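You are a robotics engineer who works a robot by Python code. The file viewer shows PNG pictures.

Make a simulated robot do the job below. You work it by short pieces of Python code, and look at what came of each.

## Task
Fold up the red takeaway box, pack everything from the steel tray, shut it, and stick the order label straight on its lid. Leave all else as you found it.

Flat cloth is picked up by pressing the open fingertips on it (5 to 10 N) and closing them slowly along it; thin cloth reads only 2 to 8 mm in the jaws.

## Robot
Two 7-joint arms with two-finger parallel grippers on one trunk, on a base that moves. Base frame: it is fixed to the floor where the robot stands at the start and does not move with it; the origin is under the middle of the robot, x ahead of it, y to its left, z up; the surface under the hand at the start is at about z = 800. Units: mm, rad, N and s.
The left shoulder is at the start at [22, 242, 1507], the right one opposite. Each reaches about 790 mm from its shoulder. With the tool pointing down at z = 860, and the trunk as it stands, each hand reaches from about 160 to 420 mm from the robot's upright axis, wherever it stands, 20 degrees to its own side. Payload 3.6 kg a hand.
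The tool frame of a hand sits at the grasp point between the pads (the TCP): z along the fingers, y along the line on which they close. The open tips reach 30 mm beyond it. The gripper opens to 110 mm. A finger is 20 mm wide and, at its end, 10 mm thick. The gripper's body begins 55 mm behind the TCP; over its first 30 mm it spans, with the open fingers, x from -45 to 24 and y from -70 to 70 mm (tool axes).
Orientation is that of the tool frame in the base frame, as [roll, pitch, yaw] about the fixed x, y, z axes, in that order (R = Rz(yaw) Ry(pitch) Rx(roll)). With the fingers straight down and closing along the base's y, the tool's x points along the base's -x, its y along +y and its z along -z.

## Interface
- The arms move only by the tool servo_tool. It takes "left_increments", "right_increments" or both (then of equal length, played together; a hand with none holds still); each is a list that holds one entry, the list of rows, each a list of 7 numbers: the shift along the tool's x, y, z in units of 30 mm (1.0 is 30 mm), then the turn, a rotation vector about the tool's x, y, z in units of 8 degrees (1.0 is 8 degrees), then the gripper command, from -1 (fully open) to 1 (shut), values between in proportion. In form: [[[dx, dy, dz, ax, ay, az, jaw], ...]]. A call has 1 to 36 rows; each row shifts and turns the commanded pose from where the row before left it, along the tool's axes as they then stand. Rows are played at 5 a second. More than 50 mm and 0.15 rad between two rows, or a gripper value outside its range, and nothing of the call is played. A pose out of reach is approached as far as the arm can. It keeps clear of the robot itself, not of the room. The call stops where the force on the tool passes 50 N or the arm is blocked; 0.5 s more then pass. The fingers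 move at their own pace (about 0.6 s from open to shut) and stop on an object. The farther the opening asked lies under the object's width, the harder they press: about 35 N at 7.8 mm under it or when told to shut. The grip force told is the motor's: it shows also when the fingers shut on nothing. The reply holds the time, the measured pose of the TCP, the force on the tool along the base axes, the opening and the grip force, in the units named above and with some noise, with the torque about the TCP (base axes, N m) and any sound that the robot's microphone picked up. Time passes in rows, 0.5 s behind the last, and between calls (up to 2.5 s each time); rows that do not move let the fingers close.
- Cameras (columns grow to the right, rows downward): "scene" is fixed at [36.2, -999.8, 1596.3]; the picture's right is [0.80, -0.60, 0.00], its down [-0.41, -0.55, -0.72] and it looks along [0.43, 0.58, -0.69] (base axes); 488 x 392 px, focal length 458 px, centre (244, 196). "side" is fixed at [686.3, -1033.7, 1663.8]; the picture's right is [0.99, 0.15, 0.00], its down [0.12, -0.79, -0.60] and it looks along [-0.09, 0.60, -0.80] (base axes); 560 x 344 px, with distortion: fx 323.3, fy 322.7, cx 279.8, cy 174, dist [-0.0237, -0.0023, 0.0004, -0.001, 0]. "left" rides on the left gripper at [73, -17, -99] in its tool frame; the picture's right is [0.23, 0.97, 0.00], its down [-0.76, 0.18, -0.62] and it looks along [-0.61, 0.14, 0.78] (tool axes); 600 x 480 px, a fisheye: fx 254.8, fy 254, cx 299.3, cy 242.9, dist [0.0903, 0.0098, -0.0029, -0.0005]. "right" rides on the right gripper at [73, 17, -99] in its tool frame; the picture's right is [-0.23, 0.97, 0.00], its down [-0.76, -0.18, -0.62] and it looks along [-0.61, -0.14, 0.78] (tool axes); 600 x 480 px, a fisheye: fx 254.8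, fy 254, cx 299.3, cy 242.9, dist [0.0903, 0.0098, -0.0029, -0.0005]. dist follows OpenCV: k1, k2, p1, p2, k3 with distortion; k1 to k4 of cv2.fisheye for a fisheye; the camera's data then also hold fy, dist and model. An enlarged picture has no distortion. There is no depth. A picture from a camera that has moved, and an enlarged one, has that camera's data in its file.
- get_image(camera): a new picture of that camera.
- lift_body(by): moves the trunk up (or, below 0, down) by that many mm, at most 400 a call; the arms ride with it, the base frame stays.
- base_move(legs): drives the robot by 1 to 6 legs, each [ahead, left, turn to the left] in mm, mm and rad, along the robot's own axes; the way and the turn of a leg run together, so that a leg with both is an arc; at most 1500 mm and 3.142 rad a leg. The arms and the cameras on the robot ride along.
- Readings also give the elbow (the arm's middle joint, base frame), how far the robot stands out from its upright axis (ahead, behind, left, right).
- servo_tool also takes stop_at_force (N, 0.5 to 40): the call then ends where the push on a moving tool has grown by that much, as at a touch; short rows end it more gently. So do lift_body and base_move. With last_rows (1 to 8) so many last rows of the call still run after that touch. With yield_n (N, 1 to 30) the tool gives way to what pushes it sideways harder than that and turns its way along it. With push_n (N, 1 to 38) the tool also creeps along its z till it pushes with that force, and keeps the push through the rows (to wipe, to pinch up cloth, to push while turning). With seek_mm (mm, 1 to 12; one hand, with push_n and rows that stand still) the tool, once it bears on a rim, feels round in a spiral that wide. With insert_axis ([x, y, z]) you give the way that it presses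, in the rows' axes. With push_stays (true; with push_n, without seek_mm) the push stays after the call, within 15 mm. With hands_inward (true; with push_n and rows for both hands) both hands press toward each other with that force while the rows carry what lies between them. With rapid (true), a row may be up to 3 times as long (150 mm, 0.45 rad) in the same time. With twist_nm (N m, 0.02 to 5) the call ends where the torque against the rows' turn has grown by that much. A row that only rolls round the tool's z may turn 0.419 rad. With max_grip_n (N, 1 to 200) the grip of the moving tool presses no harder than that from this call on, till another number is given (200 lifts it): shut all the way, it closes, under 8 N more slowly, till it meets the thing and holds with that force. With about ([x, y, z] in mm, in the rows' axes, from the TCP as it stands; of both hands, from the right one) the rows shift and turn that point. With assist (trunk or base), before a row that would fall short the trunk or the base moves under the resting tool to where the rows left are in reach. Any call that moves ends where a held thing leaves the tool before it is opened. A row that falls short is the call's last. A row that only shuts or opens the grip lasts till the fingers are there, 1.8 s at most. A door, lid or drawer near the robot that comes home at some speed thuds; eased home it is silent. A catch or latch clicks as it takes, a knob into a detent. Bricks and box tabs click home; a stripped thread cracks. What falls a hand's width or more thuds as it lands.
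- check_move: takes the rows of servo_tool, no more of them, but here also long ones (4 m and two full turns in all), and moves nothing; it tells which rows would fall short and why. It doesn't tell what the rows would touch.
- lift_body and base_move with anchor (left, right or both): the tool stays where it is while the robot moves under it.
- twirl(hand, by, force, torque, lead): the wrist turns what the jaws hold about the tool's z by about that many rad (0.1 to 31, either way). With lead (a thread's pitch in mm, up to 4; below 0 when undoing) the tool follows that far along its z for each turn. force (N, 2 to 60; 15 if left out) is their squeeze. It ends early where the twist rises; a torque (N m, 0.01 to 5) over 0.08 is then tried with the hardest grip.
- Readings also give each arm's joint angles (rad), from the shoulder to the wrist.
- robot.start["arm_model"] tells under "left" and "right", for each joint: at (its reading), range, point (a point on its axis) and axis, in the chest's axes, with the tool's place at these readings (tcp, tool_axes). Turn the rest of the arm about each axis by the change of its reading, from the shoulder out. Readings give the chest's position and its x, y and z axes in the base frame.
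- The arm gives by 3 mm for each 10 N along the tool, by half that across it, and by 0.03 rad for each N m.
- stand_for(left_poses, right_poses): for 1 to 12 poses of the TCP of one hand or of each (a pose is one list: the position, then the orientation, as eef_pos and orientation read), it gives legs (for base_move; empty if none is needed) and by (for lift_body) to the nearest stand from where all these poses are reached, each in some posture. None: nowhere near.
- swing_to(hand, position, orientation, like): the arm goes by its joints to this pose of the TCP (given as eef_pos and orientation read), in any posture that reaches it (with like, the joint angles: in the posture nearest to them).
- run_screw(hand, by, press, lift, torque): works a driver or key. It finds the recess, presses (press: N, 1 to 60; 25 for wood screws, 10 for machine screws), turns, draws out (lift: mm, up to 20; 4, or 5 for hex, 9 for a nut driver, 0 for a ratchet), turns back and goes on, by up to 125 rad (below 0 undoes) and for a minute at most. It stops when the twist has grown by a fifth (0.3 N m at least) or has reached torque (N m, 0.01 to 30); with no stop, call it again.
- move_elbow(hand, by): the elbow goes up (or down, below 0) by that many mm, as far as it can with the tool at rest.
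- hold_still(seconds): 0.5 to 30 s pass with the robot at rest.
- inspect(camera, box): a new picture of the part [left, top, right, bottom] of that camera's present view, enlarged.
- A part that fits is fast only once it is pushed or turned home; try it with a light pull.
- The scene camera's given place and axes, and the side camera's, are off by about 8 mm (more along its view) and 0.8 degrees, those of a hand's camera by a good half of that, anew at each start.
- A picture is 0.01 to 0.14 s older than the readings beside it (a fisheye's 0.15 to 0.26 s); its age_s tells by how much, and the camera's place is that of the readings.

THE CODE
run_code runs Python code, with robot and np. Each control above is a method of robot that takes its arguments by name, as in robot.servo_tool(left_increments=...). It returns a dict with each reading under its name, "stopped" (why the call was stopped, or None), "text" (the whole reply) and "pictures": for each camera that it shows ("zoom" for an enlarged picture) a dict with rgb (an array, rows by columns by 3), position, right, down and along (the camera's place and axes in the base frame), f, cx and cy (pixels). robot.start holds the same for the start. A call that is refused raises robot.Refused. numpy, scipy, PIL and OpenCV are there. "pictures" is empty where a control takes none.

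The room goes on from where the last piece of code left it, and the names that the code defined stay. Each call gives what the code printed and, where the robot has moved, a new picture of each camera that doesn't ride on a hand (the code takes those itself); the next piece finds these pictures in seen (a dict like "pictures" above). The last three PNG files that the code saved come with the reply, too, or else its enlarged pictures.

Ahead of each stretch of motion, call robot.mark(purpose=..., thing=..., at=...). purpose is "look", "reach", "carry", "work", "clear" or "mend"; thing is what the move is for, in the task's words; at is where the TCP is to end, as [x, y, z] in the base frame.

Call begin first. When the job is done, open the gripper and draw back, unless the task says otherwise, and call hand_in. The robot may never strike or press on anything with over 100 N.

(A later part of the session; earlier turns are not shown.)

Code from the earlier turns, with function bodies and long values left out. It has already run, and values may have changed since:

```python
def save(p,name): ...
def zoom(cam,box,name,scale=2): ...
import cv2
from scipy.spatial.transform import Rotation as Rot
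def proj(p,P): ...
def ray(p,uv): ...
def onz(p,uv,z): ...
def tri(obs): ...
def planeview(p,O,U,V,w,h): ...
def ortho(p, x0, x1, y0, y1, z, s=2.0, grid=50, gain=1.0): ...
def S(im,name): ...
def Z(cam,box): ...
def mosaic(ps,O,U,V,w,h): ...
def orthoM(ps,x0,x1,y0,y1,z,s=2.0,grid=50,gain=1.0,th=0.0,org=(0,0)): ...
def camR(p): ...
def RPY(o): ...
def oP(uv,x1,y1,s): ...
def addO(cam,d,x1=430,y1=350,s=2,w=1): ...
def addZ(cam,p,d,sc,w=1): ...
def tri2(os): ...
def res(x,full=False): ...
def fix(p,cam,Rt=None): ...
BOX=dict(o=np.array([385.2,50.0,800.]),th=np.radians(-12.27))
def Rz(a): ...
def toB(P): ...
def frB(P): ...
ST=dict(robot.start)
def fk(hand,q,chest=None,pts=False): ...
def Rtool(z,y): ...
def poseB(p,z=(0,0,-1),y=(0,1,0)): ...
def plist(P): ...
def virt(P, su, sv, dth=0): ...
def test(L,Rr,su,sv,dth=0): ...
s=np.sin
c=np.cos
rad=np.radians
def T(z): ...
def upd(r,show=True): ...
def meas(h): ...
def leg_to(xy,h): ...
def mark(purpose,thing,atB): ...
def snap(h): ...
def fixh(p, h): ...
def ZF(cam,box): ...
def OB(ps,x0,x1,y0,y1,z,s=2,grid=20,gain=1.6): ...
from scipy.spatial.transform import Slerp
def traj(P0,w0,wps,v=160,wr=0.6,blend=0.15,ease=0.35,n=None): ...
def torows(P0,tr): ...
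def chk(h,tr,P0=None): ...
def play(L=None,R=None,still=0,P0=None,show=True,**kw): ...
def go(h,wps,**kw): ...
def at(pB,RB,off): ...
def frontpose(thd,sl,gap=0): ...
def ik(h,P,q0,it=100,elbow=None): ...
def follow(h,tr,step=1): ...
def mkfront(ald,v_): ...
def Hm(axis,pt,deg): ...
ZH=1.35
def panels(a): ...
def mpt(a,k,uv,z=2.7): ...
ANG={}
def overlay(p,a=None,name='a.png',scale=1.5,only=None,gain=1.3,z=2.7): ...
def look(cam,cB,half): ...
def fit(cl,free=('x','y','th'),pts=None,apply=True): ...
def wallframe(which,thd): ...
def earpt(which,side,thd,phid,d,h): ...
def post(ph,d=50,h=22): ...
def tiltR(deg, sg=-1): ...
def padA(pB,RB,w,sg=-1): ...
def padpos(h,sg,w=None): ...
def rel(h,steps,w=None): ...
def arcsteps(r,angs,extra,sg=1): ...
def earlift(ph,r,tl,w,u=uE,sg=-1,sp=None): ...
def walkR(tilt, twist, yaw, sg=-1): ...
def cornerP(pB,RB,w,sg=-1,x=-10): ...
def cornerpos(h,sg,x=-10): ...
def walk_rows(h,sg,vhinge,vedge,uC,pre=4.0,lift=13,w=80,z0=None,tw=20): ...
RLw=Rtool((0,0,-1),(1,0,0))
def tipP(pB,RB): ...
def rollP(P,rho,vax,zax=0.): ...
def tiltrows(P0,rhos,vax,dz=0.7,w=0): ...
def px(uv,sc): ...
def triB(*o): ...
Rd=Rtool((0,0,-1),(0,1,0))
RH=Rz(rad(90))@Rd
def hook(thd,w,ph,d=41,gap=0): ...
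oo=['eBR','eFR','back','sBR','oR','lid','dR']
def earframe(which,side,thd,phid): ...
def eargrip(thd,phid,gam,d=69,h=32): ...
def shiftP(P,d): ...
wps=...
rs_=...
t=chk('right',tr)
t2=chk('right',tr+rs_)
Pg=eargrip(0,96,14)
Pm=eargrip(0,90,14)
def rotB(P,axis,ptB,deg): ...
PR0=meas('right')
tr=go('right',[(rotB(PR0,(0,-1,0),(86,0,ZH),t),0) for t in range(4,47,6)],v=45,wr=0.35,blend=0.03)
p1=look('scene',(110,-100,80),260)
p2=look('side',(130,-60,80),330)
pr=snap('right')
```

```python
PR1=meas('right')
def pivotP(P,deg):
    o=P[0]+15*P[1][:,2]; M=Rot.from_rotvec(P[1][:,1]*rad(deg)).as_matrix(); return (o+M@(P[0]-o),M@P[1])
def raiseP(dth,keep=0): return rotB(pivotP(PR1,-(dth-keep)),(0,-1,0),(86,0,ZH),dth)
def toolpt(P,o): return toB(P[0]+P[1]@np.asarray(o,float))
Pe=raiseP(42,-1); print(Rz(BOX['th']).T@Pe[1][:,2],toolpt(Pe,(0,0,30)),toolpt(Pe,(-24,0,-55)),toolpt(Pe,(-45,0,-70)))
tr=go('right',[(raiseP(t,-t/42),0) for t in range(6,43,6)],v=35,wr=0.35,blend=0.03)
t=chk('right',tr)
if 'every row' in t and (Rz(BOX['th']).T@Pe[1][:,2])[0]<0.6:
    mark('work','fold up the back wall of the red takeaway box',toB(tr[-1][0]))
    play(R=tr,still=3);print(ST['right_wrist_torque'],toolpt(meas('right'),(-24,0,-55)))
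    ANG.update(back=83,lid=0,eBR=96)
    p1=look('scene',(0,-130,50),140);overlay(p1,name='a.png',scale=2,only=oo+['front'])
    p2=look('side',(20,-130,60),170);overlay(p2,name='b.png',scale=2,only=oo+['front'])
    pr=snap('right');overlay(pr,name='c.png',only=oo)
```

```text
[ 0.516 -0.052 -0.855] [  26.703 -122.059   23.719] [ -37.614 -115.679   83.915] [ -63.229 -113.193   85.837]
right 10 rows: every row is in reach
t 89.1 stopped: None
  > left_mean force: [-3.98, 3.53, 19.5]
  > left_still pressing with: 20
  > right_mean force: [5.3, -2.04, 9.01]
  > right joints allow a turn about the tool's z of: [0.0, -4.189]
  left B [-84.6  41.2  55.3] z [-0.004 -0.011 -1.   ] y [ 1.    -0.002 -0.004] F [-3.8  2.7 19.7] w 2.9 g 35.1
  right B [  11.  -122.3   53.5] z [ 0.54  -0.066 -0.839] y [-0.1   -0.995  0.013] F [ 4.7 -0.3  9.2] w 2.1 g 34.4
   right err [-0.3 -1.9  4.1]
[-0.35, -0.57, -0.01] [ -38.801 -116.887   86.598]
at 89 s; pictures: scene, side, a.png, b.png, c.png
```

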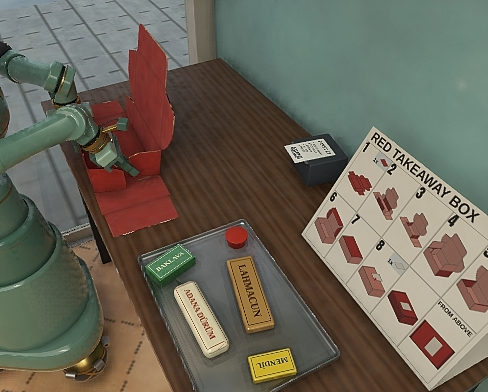

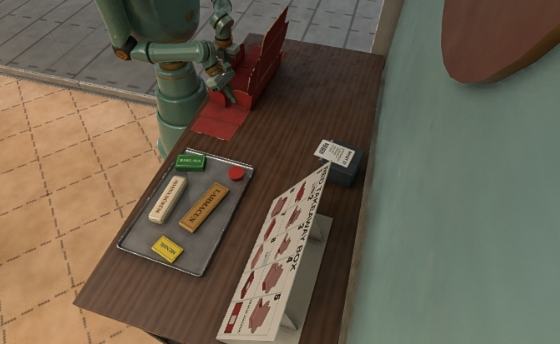

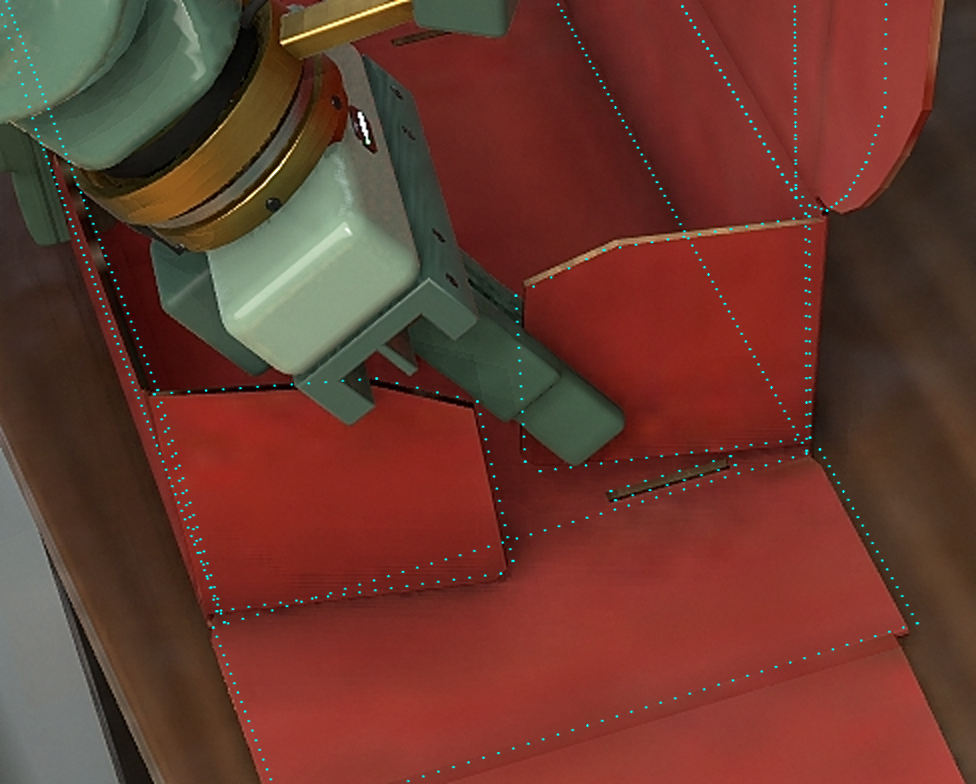

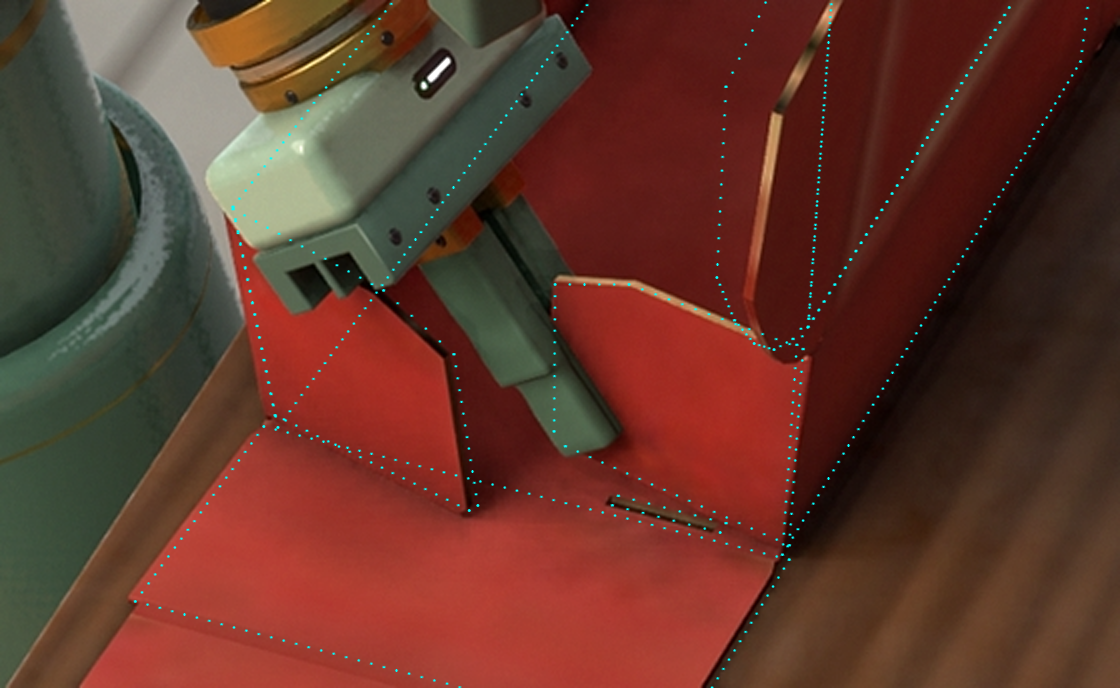

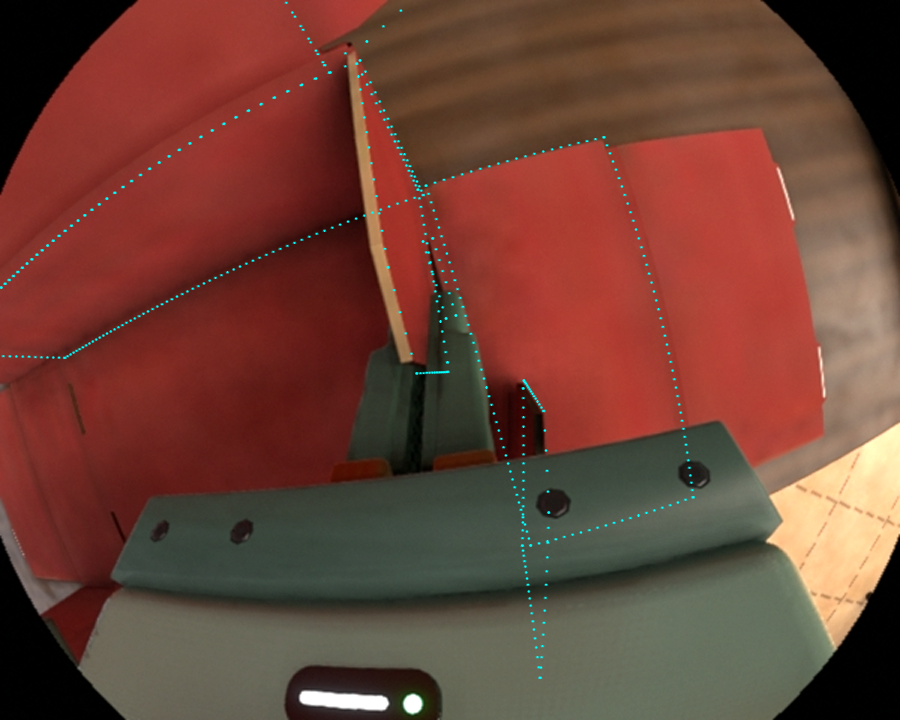

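```python
fit([(p1,2,'bottom',(45.8,-126.7),(668,481)),(p1,2,'oR',(88,-217),(908,633)),(p2,2,'bottom',(45.8,-126.7),(662,514)),(p2,2,'oR',(-88,-217),(130,599)),(p1,2,'bottom',(45.8,126.7),(424,38)),
     (p1,2,'eBR',(151,-212,0),(526,287)),(p1,2,'eBR',(163,-187.5,0),(617,244)),(p2,2,'eBR',(151,-212,0),(555,281)),(p2,2,'eBR',(163,-187.5,0),(634,287)),(pr,1.5,'eBR',(151,-212,0),(411,361)),(pr,1.5,'eBR',(163,-187.5,0),(383,246)),
     (p1,2,'eFR',(-151,-212,0),(474,406)),(p2,2,'eFR',(-151,-212,0),(444,356)),(p1,2,'eFR',(-167,-130.5,0),(151,393))],free=('x','y','th','back','eBR','front','eFR'))
PR1=meas('right'); dth=89.3-ANG['back']+0.7
Pe=raiseP(dth,-2); print(dth,Rz(BOX['th']).T@Pe[1][:,2],toolpt(Pe,(0,0,30)),toolpt(Pe,(-24,20,-55)),toolpt(Pe,(-45,20,-70)))
```

```text
fit {'x': -3.21, 'y': -0.38, 'th': 0.41, 'back': 79.13, 'eBR': 96.53, 'front': 90.66, 'eFR': 77.04} res [0.9 2.6 0.6 1.  2.2 1.1 0.6 1.4 1.2 1.7 1.5 0.6 1.  2.9]
10.870959034863656 [ 0.511 -0.049 -0.858] [  22.743 -123.845   15.144] [ -43.321 -137.229   75.621] [ -68.893 -134.462   77.714]
at 89 s; pictures: none, as the robot has not moved
```

```python
tr=go('right',[(raiseP(dth*k,-6*k),0) for k in (.33,.66,1)],v=18,wr=0.2,blend=0.03)
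mark('work','fold up the back wall of the red takeaway box',toB(tr[-1][0]))
play(R=tr,still=3);Rb=Rz(BOX['th']).T;print(Rb@np.array(ST['right_wrist_torque']),toolpt(meas('right'),(-24,20,-55)))
ANG.update(back=89)
p1=look('scene',(0,-130,50),140);overlay(p1,name='a.png',scale=2,only=oo+['front'])
p2=look('side',(20,-130,60),170);overlay(p2,name='b.png',scale=2,only=oo+['front'])
pl=snap('left');overlay(pl,name='c.png',only=oo+['front','bottom','eFL','eBL'])
```

```text
t 91.0 stopped: None
  > left_mean force: [-3.21, 2.94, 18.74]
  > left_still pressing with: 20
  > right_mean force: [0.46, -0.8, 12.54]
  > right joints allow a turn about the tool's z of: [0.0, -3.665]
  left B [-81.1  42.1  55.3] z [-0.002 -0.011 -1.   ] y [ 1.    -0.009 -0.002] F [-3.9  2.8 18.7] w 2.6 g 35.3
  right B [   6.8 -122.5   42. ] z [ 0.451 -0.048 -0.891] y [-0.109 -0.994 -0.001] F [ 0.1 -0.4 13.9] w 2.1 g 34.6
   right err [-1.6 -0.   0.6]
[-0.489 -0.736 -0.03 ] [ -41.508 -137.375   80.092]
at 91 s; pictures: scene, side, a.png, b.png, c.png
```

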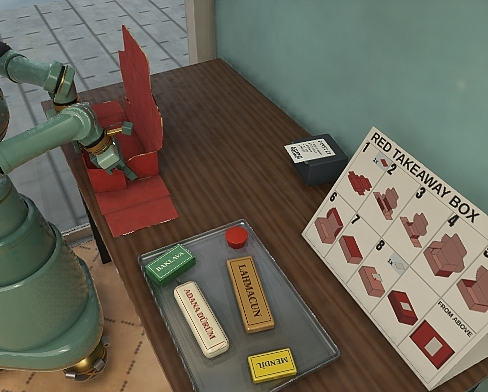

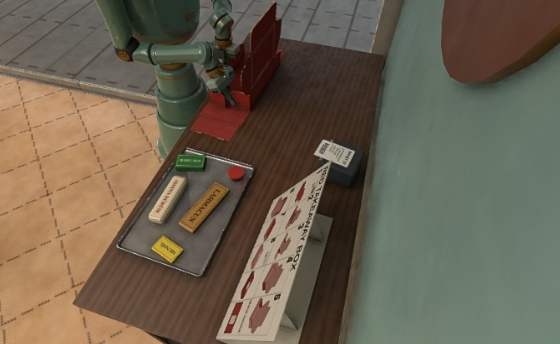

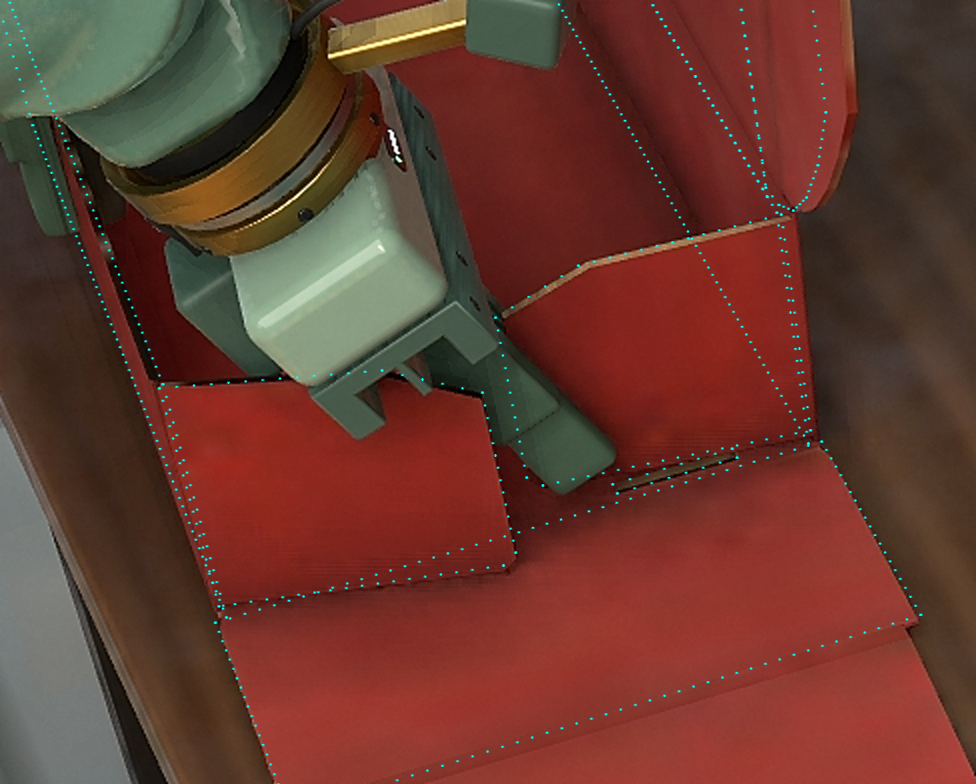

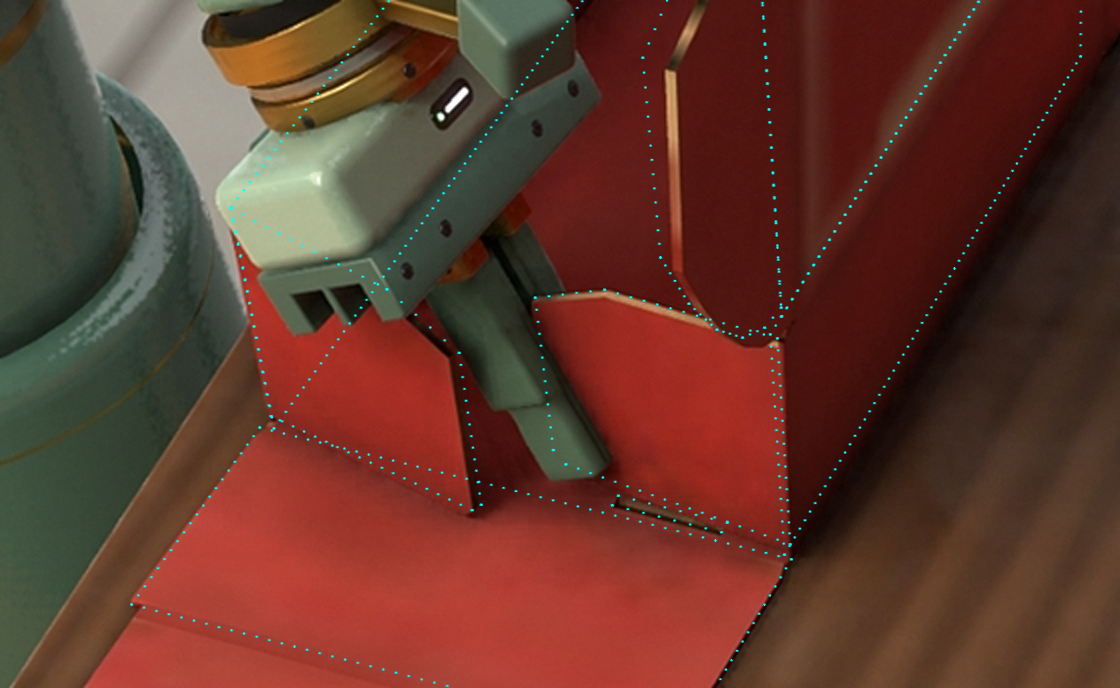

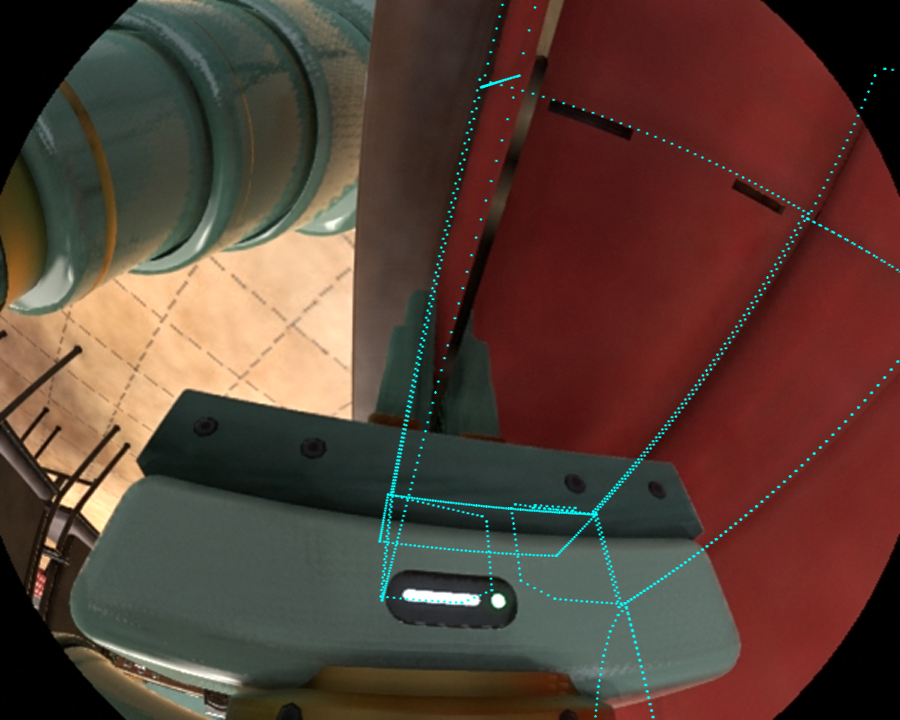

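```python
def gparts(h,w):
    sg=-1 if h=='left' else 1; a=w/2
    B={'tip+':((-10,10),(a,a+10),(3,30)),'tip-':((-10,10),(-a-10,-a),(3,30)),
       'fin+':((-11,11),(a,a+14),(-45,3)),'fin-':((-11,11),(-a-14,-a),(-45,3)),
       'car+':((-13,13),(a-1,a+15),(-56,-45)),'car-':((-13,13),(-a-15,-a+1),(-56,-45)),
       'rail':((-24,24),(-58,58),(-75,-55)),'body':((-26,26),(-60,60),(-105,-75)),'extra':((-45,-24),(-22,22),(-112,-68))}
    Cc={'wrist':((0,0,-135),(0,0,-200),44),'cam':((81.5,sg*19,-110),(81.5,sg*19,-110),22),'brk':((38,sg*9,-130),(75,sg*17,-112),7)}
    return B,Cc
def gdist(h,P,w,pts):
    Q=(pts-P[0])@P[1]; B,Cc=gparts(h,w); out={}
    for k,bx in B.items():
        lo=np.array([b[0] for b in bx]);hi=np.array([b[1] for b in bx]); d=np.maximum(lo-Q,Q-hi)
        out[k]=np.linalg.norm(np.maximum(d,0),axis=1)+np.minimum(d.max(1),0)
    for k,(a,b,r_) in Cc.items():
        a=np.array(a,float);b=np.array(b,float);t_=np.clip((Q-a)@(b-a)/max((b-a)@(b-a),1e-9),0,1)
        out[k]=np.linalg.norm(Q-a-t_[:,None]*(b-a),axis=1)-r_
    return out
def gpoints(h,P,w):
    B,Cc=gparts(h,w);pts=[]
    for bx in B.values():
        g=np.meshgrid(*[np.linspace(a,b,max(2,int((b-a)/8)+1)) for a,b in bx]);pts.append(np.stack([x.ravel() for x in g],1))
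    dirs=Rot.random(150,random_state=1).apply([0,0,1])
    for a,b,r_ in Cc.values():
        for t_ in (0,.5,1): pts.append(np.array(a)*(1-t_)+np.array(b)*t_+r_*dirs)
    return np.vstack(pts)@P[1].T+P[0]
_PP={}
def panelpts(a):
    T,P=panels(a);out={}
    for k,poly in P.items():
        if k[0]=='s':continue
        if k not in _PP:
            pl_=np.array(poly,np.float32);e=np.vstack([pl_,pl_[:1]])
            q=[np.linspace(e[i],e[i+1],max(2,int(np.linalg.norm(e[i+1]-e[i])/4))) for i in range(len(pl_))]
            g=[(u,v) for u in np.arange(pl_[:,0].min(),pl_[:,0].max(),7) for v in np.arange(pl_[:,1].min(),pl_[:,1].max(),7) if cv2.pointPolygonTest(pl_,(float(u),float(v)),False)>0]
            q=np.vstack(q+([np.array(g)] if g else []));_PP[k]=np.c_[q,np.full(len(q),ZH),np.ones(len(q))]
        out[k]=frB((_PP[k]@T[k].T)[:,:3])
    return out
def clear(h,tr,a=None,skip=(),lim=10,other=True,extra=None):
    pp=panelpts(ANG if a is None else a); pp={k:v for k,v in pp.items() if k not in skip}
    o='left' if h=='right' else 'right'
    if other: pp['OTHER']=gpoints(o,meas(o),ST[o+'_grip_width'])
    if extra: pp.update(extra)
    best={};prev=None;seq=[]
    for i,t_ in enumerate(tr):
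        if prev is not None: seq.append((i+.5,((prev[0]+t_[0])/2,Slerp([0,1],Rot.from_matrix([prev[1],t_[1]]))(0.5).as_matrix(),(prev[2]+t_[2])/2)))
        seq.append((i+1,t_));prev=t_
    for i,t_ in seq:
        for k,pts in pp.items():
            for part,d in gdist(h,t_[:2],t_[2],pts).items():
                m=d.min()-(1.35 if k in _PP else 0)
                if m<best.get(k,(lim,))[0]:best[k]=(round(float(m),1),part,i)
        m=gpoints(h,t_[:2],t_[2])[:,2].min()-800
        if m<best.get('table',(lim,))[0]:best['table']=(round(float(m),1),'',i)
    print(h,'clearances:',best);return best
def gover(p,name,scale=2):
    im=overlay(p,name=None,scale=scale,only=[])
    for h in('left','right'):
        P=meas(h);B,Cc=gparts(h,ST[h+'_grip_width'])
        for bx in B.values():
            cs=np.array([[x,y,z] for x in bx[0] for y in bx[1] for z in bx[2]]);uv=(proj(p,cs@P[1].T+P[0])+.5)*scale-.5
            for i in range(8):
                for j in range(i):
                    if bin(i^j).count('1')==1: cv2.line(im,tuple(uv[i].astype(int).tolist()),tuple(uv[j].astype(int).tolist()),(255,255,0),1)
        for a,b,r_ in Cc.values():
            for q in(a,b):
                W=np.array(q)@P[1].T+P[0];uv=(proj(p,W)+.5)*scale-.5
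                cv2.circle(im,tuple(uv.astype(int).tolist()),int(r_*p['f']*scale/((W-p['position'])@p['along'])),(0,255,255),1)
    S(im,name)
ANG.update(back=88,lid=-3,front=90)
gover(look('side',(-30,-80,130),230),'a.png');gover(look('scene',(-30,-80,130),200),'b.png')
```

```text
at 91 s; pictures: a.png, b.png
```

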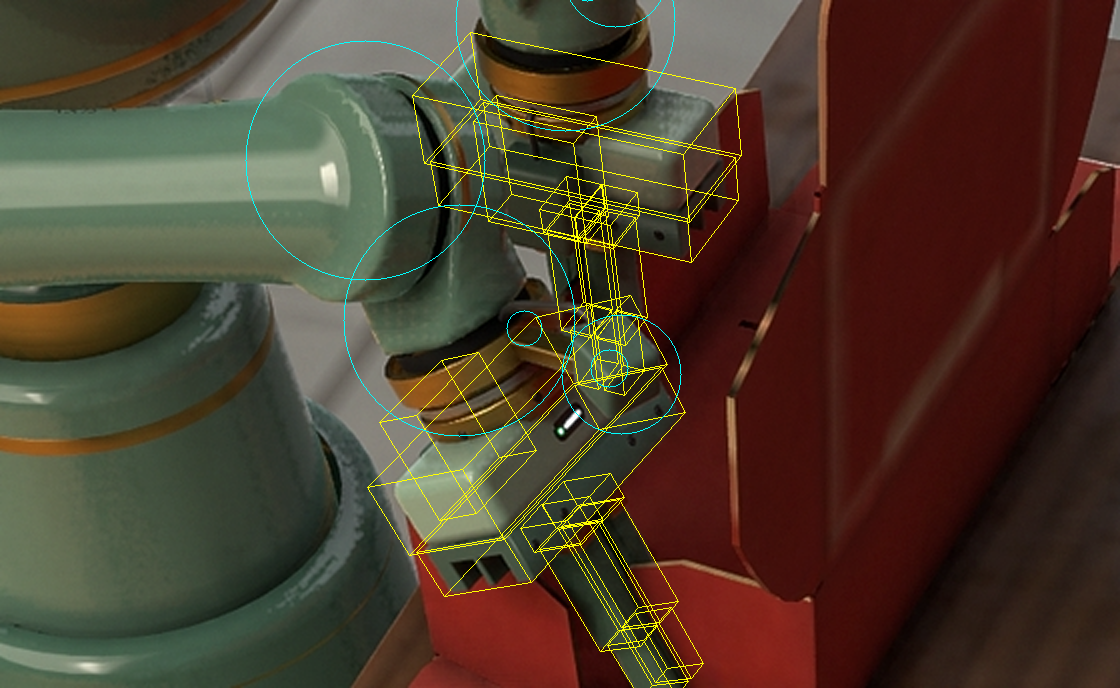

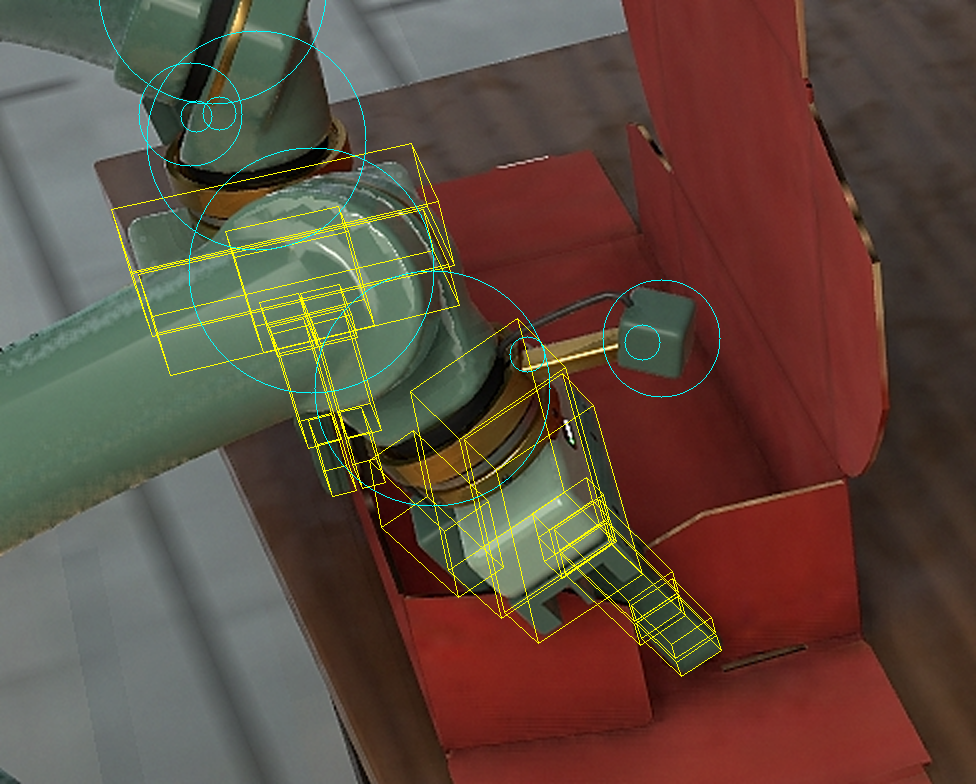

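```python
DU=np.array([3.,0,0])   # hand frame minus fixed-camera frame, as seen just now
def tipH(pB,RB): return tipP(np.asarray(pB,float)+DU,RB)
def postF(ph,d=60,z=38): return (tipH((-86+d*s(rad(ph)),130.5+d*c(rad(ph)),z),RLw),0)
PLm=meas('left')
wA=[(shiftP(PLm,(-1,0,8)),22,60),(tipH((-87,70,75),RLw),24),(tipH((-92,110,106),RLw),20),(tipH((-112,160,100),RLw),4),(tipH((-112,186,55),RLw),0),postF(-21,66)+(110,)]
wB=[postF(p,np.interp(p,[0,60,135],[66,60,56]))+(85,) for p in range(-8,138,12)]
wC=[postF(p,56,z)+(120,) for p,z in((120,38),(100,38),(80,40),(58,42))]
trA=go('left',wA,blend=0.07);trB=traj(trA[-1][:2],0,wB,blend=0.04);trC=traj(trB[-1][:2],0,wC,blend=0.04)
print(len(trA),len(trB),len(trC))
clear('left',trA[2:]);clear('left',trB+trC,skip=['eFL'])
def tiltaz(t,az):
    return Rz(rad(az))@Rot.from_euler('x',-rad(t)).as_matrix()@RLw
def postB(ph,d=62,z=42):
    t_=np.interp(ph,[-20,20,135],[50,48,28]);az=np.interp(ph,[-20,20,135],[8,14,78])
    return (tipH((86-d*s(rad(ph)),130.5+d*c(rad(ph)),z),tiltaz(t_,az)),0)
wD=[(tipH((-10,205,48),tiltaz(15,3)),0),(tipH((60,240,45),tiltaz(38,6)),0),(tipH((112,232,42),tiltaz(50,8)),0),postB(-24,64)+(100,)]
wE=[postB(p,np.interp(p,[0,60,135],[60,60,56]))+(80,) for p in range(-8,138,12)]
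wF=[postB(p,56)+(120,) for p in (120,100,80,58)]
trD=traj(trC[-1][:2],0,wD,blend=0.08);trE=traj(trD[-1][:2],0,wE,blend=0.04);trF=traj(trE[-1][:2],0,wF,blend=0.04)
A2=dict(ANG,eFL=76)
print(len(trD),len(trE),len(trF),tiltaz(50,8)[:,2])
clear('left',trD,A2);clear('left',trE+trF,A2,skip=['eBL'],lim=15)
chk('left',trA+trB+trC);chk('left',trA[::2]+trB[::2]+trC+trD+trE+trF)
```

```text
10 12 5
left clearances: {'front': (8.3, 'tip-', 1), 'eFL': (5.3, 'fin+', 8)}
left clearances: {}
12 15 9 [ 0.107 -0.759 -0.643]
left clearances: {'eFL': (6.2, 'fin+', 1), 'eBL': (7.9, 'fin-', 12)}
left clearances: {'eFL': (2.8, 'fin-', 9.5)}
left 27 rows: every row is in reach
left 52 rows: every row is in reach
at 91 s; pictures: scene, side
```

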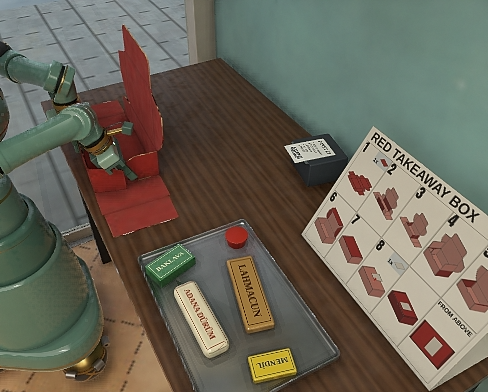

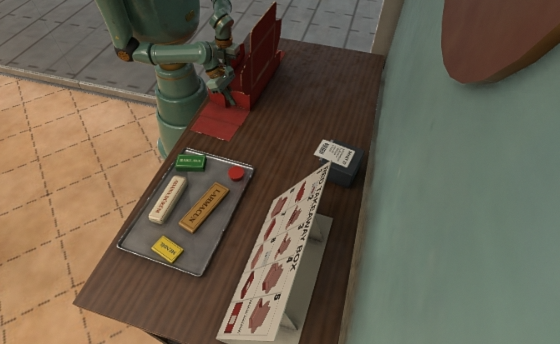

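```python
PR2=meas('right')
trR=[rotB(PR2,(1,0,0),(20,-123,15),-a)+(0,) for a in (0.5,1.1,1.6)]
trL=[shiftP(PLm,(0,0,1))+(0,),shiftP(PLm,(0,0,4))+(0,),shiftP(PLm,(0,0,6))+(16,),shiftP(PLm,(-1,1,10))+(30,),shiftP(PLm,(-2,3,18))+(30,)]
mark('clear','front wall of the red takeaway box',toB(trL[-1][0]))
play(L=trL,R=trR,still=3);print(Rb@np.array(ST['right_wrist_torque']),toolpt(meas('right'),(-24,20,-55)))
p1=look('scene',(0,-130,50),140);overlay(p1,name='a.png',scale=2,only=oo+['front'])
pl=snap('left');overlay(pl,name='c.png',only=oo+['front','bottom','eFL','eBL','sBL','sFL'])
```

```text
t 92.8 stopped: None
  > left_mean force: [-0.05, -0.21, 0.29]
  > right_mean force: [-1.04, -0.49, 13.15]
  > left joints allow a turn about the tool's z of: [3.491, -1.047]
  > right joints allow a turn about the tool's z of: [0.0, -3.84]
  left B [-84.1  46.9  65.3] z [ 0.006 -0.001 -1.   ] y [1.    0.005 0.006] F [-0.8 -0.7  1. ] w 30.2 g 0.0
  right B [   9.5 -121.6   42.8] z [ 0.443 -0.054 -0.895] y [-0.108 -0.994  0.006] F [-0.8 -0.4 12.7] w 2.1 g 34.4
   left err [-1.   1.8 -8. ]
   right err [2.8 0.2 0.8]
[ 0.108 -0.611 -0.02 ] [ -38.381 -136.25    81.407]
at 93 s; pictures: scene, side, a.png, c.png
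```

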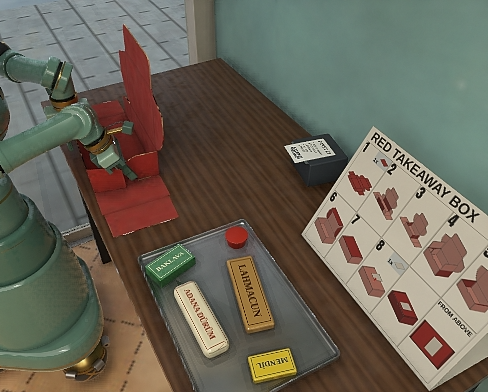

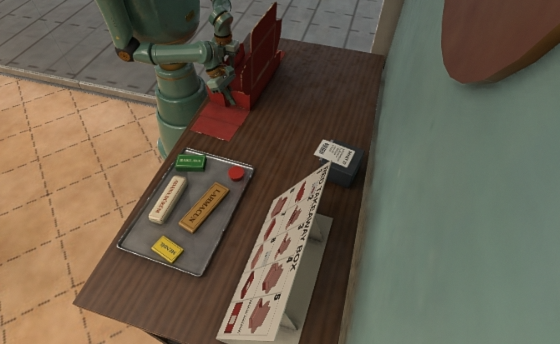

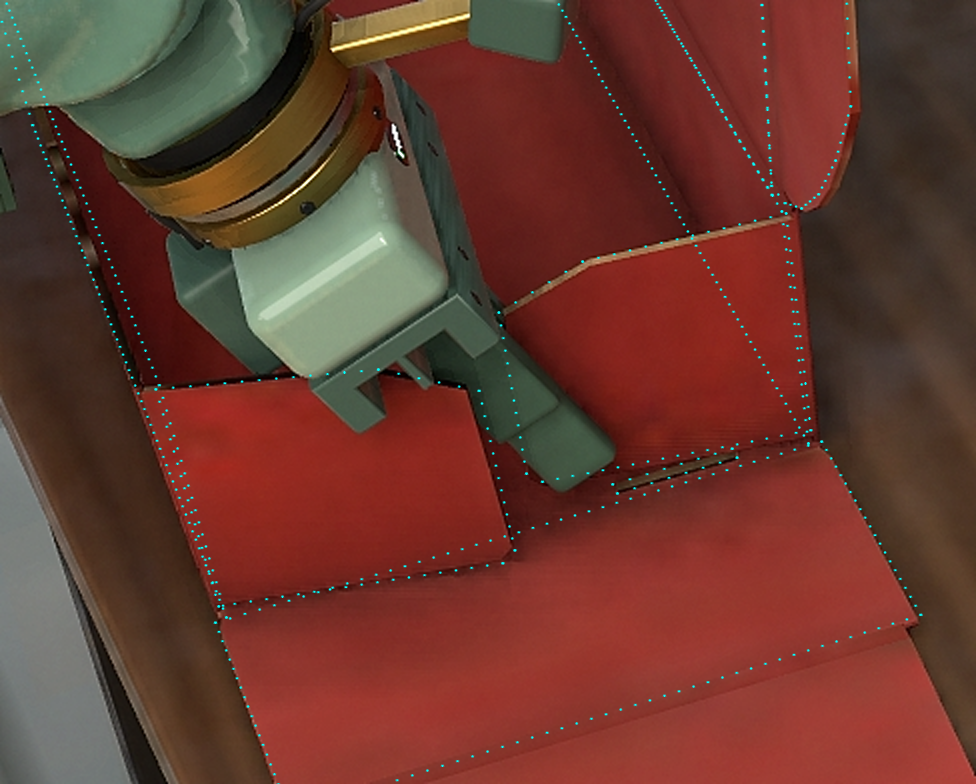

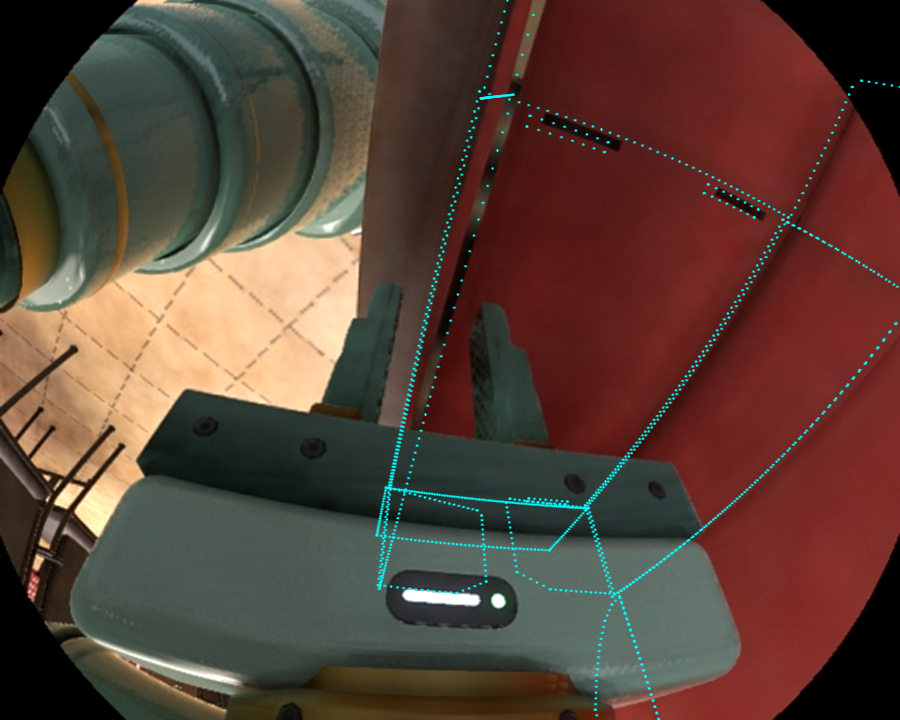

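```python
ANG['front']=87;DU=np.array([4.,0,0])
def postF(ph,d=60,z=38): return (tipH((-88+d*s(rad(ph)),130.5+d*c(rad(ph)),z),RLw),0)
wA=[(tipH((-90,66,72),RLw),26),(tipH((-94,105,104),RLw),20),(tipH((-114,160,100),RLw),4),(tipH((-116,186,55),RLw),0),postF(-22,66)+(110,)]
wB=[postF(p,np.interp(p,[0,60,135],[66,60,56]))+(80,) for p in list(range(-8,138,12))+[139]]
wC=[postF(p,56,z)+(120,) for p,z in((120,38),(100,38),(80,40),(55,42))]
trA=go('left',wA,blend=0.07);trB=traj(trA[-1][:2],0,wB,blend=0.04);trC=traj(trB[-1][:2],0,wC,blend=0.04)
clear('left',trA)
mark('work','fold in the front left ear of the red takeaway box',toB(trB[-1][0]))
play(L=trA+trB+[trB[-1]]+trC)
ANG['eFL']=76
p1=look('scene',(0,0,50),260);overlay(p1,name='a.png',scale=2,only=oo+['front','eFL','eBL','iL'])
pl=snap('left');overlay(pl,name='c.png',only=oo+['front','bottom','eFL','eBL','sBL','sFL','oL'])
```

```text
left clearances: {'front': (7.3, 'tip-', 2), 'eFL': (3.3, 'fin+', 9)}
t 99.1 stopped: None
  > left joints allow a turn about the tool's z of: [3.316, -2.967]
  left B [-37.6 161.   72.2] z [-0.009 -0.003 -1.   ] y [ 1.     0.006 -0.009] F [-0.5 -0.2  0.3] w 0.0 g 27.3
  right B [   9.6 -121.9   42.3] z [ 0.449 -0.055 -0.892] y [-0.11  -0.994  0.006] F [ 0.5 -1.7 12.4] w 2.1 g 35.2
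   left err [ 0.6 -1.6  0.2]
at 99 s; pictures: scene, side, a.png, c.png
```

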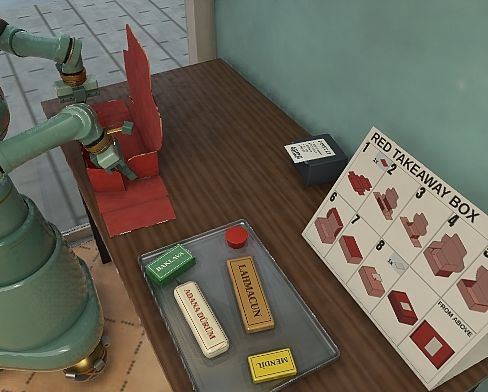

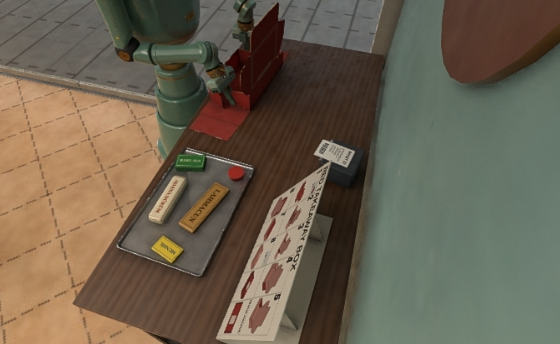

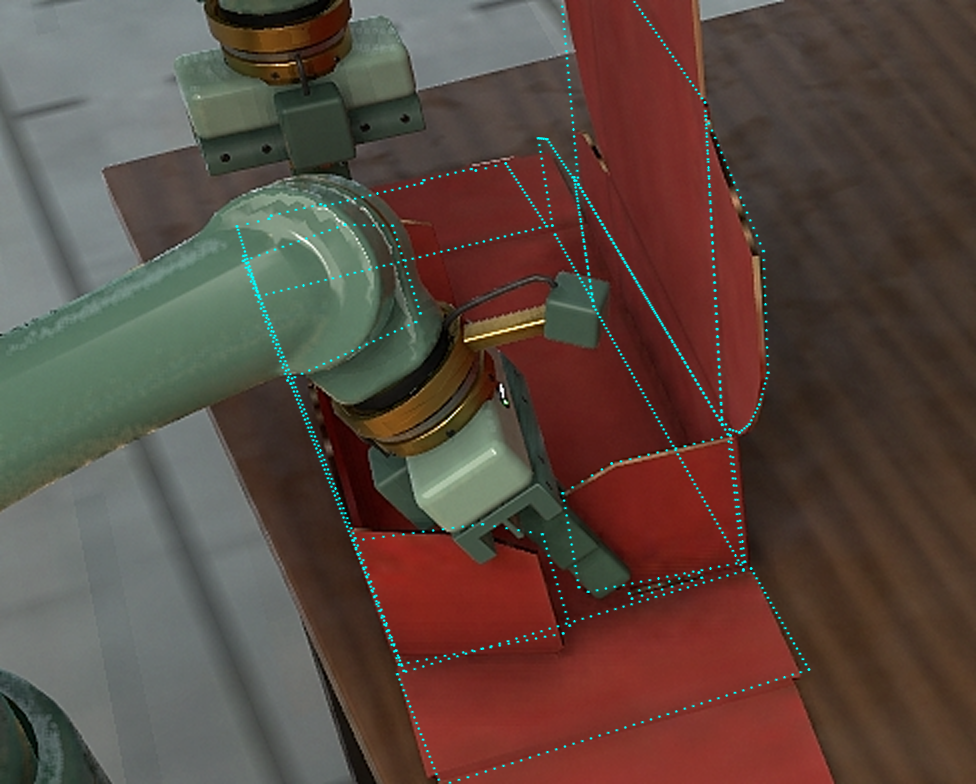

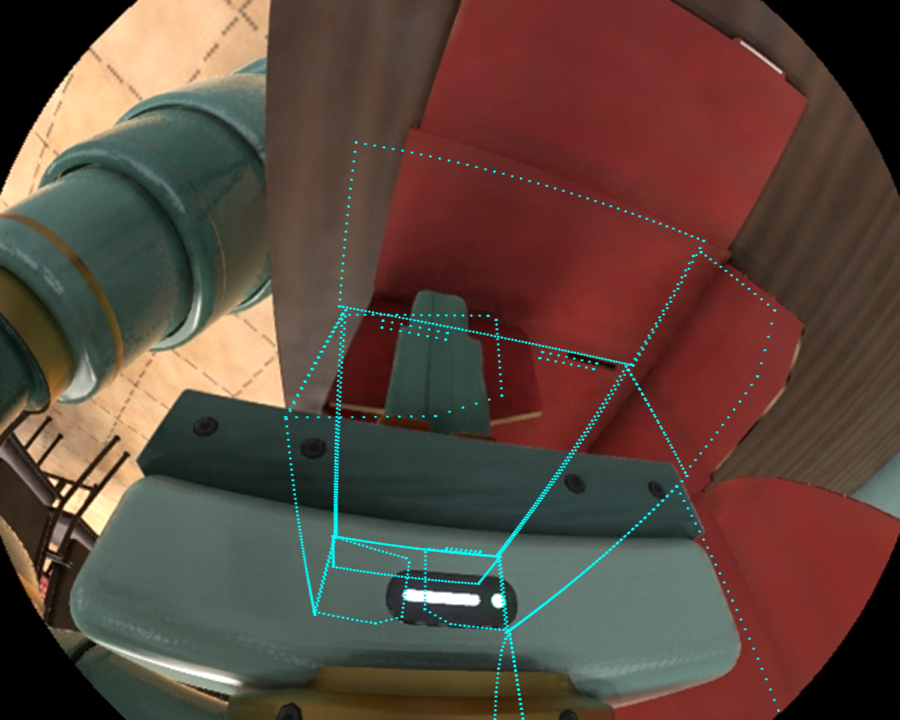

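```python
p1=look('scene',(0,-150,40),190);overlay(p1,name='a.png',scale=2,only=[])
p2=look('side',(0,-100,40),260);overlay(p2,name='b.png',scale=2,only=[])
```

```text
at 99 s; pictures: a.png, b.png
```

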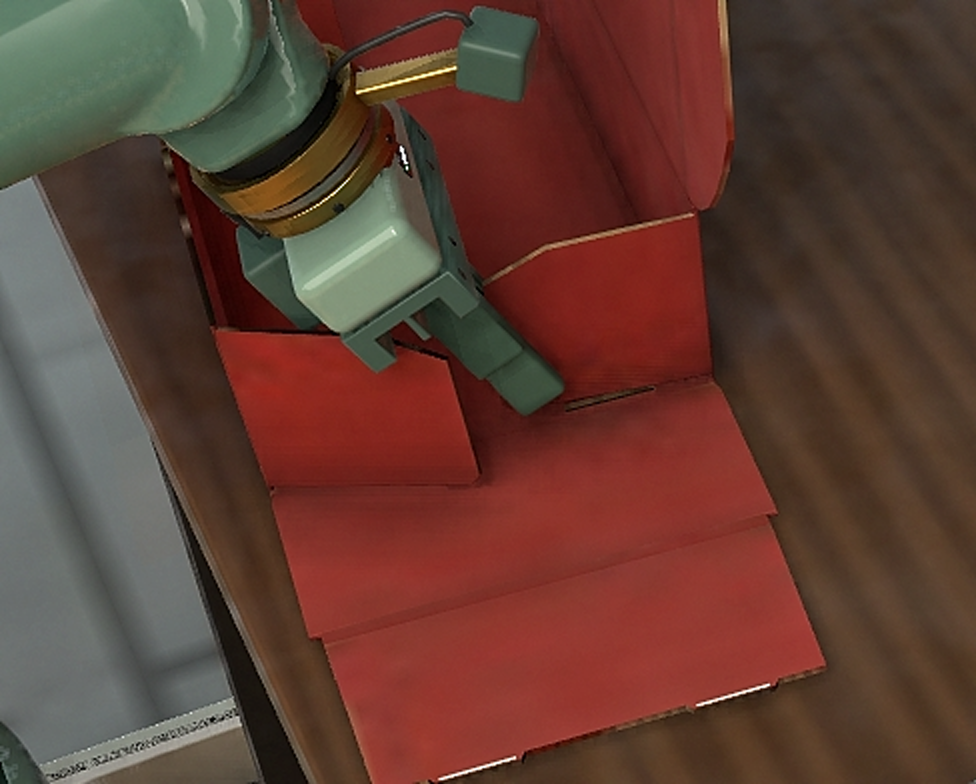

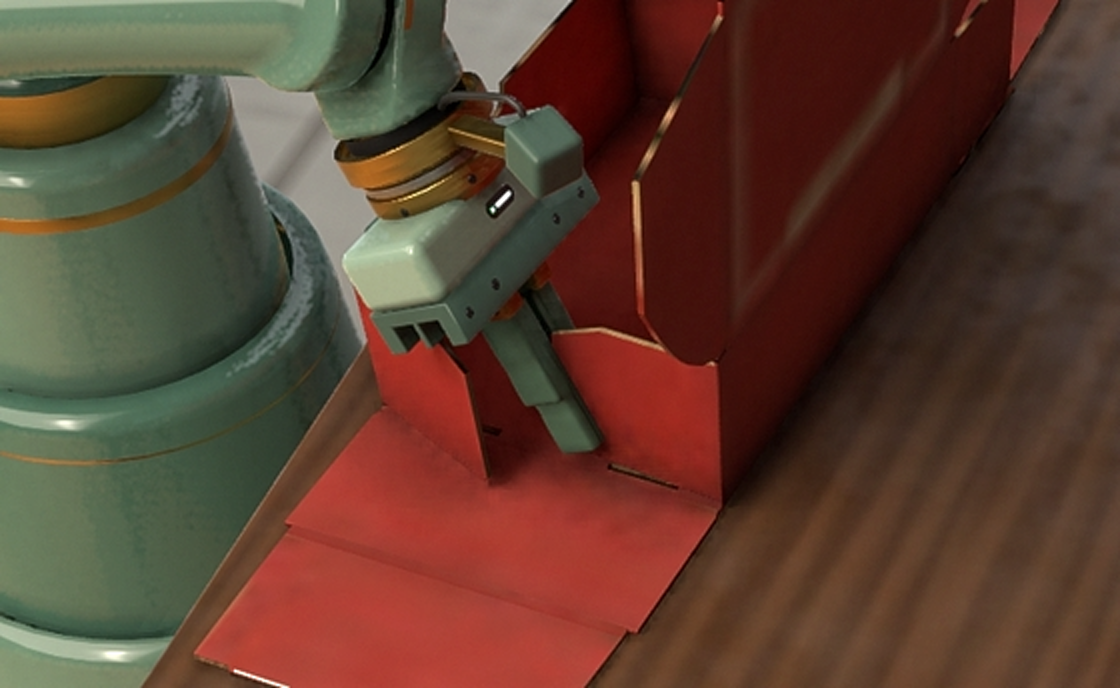

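```python
fit([(p1,2,'bottom',(45.8,-126.7),(610,398)),(p1,2,'oR',(88,-217),(777,513)),(p1,2,'oR',(-88,-217),(310,637)),(p1,2,'iR',(80.5,-304),(825,663)),(p2,2,'bottom',(45.8,-126.7),(643,476)),(p2,2,'oR',(-88,-217),(286,524)),(p2,2,'oR',(88,-217),(637,632)),(p2,2,'iR',(-80.5,-304),(196,655)),
     (p1,2,'eBR',(151,-212,0),(484,286)),(p1,2,'eBR',(163,-187.5,0),(550,248)),(p2,2,'eBR',(151,-212,0),(555,334)),(p2,2,'eBR',(163,-187.5,0),(604,332)),
     (p1,2,'eFR',(-151,-212,0),(447,361)),(p2,2,'eFR',(-151,-212,0),(464,373)),(p1,2,'eFR',(-167,-130.5,0),(218,330)),(p1,2,'eFR',(-93.5,-212,0),(480,478))],free=('x','y','th','back','eBR','front','eFR'))
fit([(pl,1.5,'oL',(-88,217),(410,127)),(pl,1.5,'iL',(80.5,304),(806,97)),(pl,1.5,'oL',(88,217),(731,260)),(pl,1.5,'bottom',(45.8,126.7),(591,359)),(pl,1.5,'bottom',(-86,133),(377,296)),(pl,1.5,'eFL',(-151,212,0),(541,412)),(pl,1.5,'eBL',(93.5,212),(770,296)),(pl,1.5,'eBL',(151,212),(801,330))],free=('x','y','th','eFL','eBL'),apply=False)
pr=snap('right');overlay(pr,name='c.png',only=oo+['front','bottom','eFL','eBL','sBL','sFL','oL','iR'])
```

```text
fit {'x': 9.17, 'y': 2.67, 'th': -3.51, 'back': 86.92, 'eBR': 93.7, 'front': 87.45, 'eFR': 65.84} res [0.2 0.9 0.4 1.1 0.9 1.2 0.7 0.9 1.1 0.5 0.1 1.  0.4 0.9 1.2 0.3]
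fit {'x': -2.1, 'y': 2.24, 'th': -0.38, 'eFL': 85.73, 'eBL': -18.11} res [ 0.2  2.   2.7  2.6  1.3  0.  11.2 13.1]
at 99 s; pictures: c.png
```

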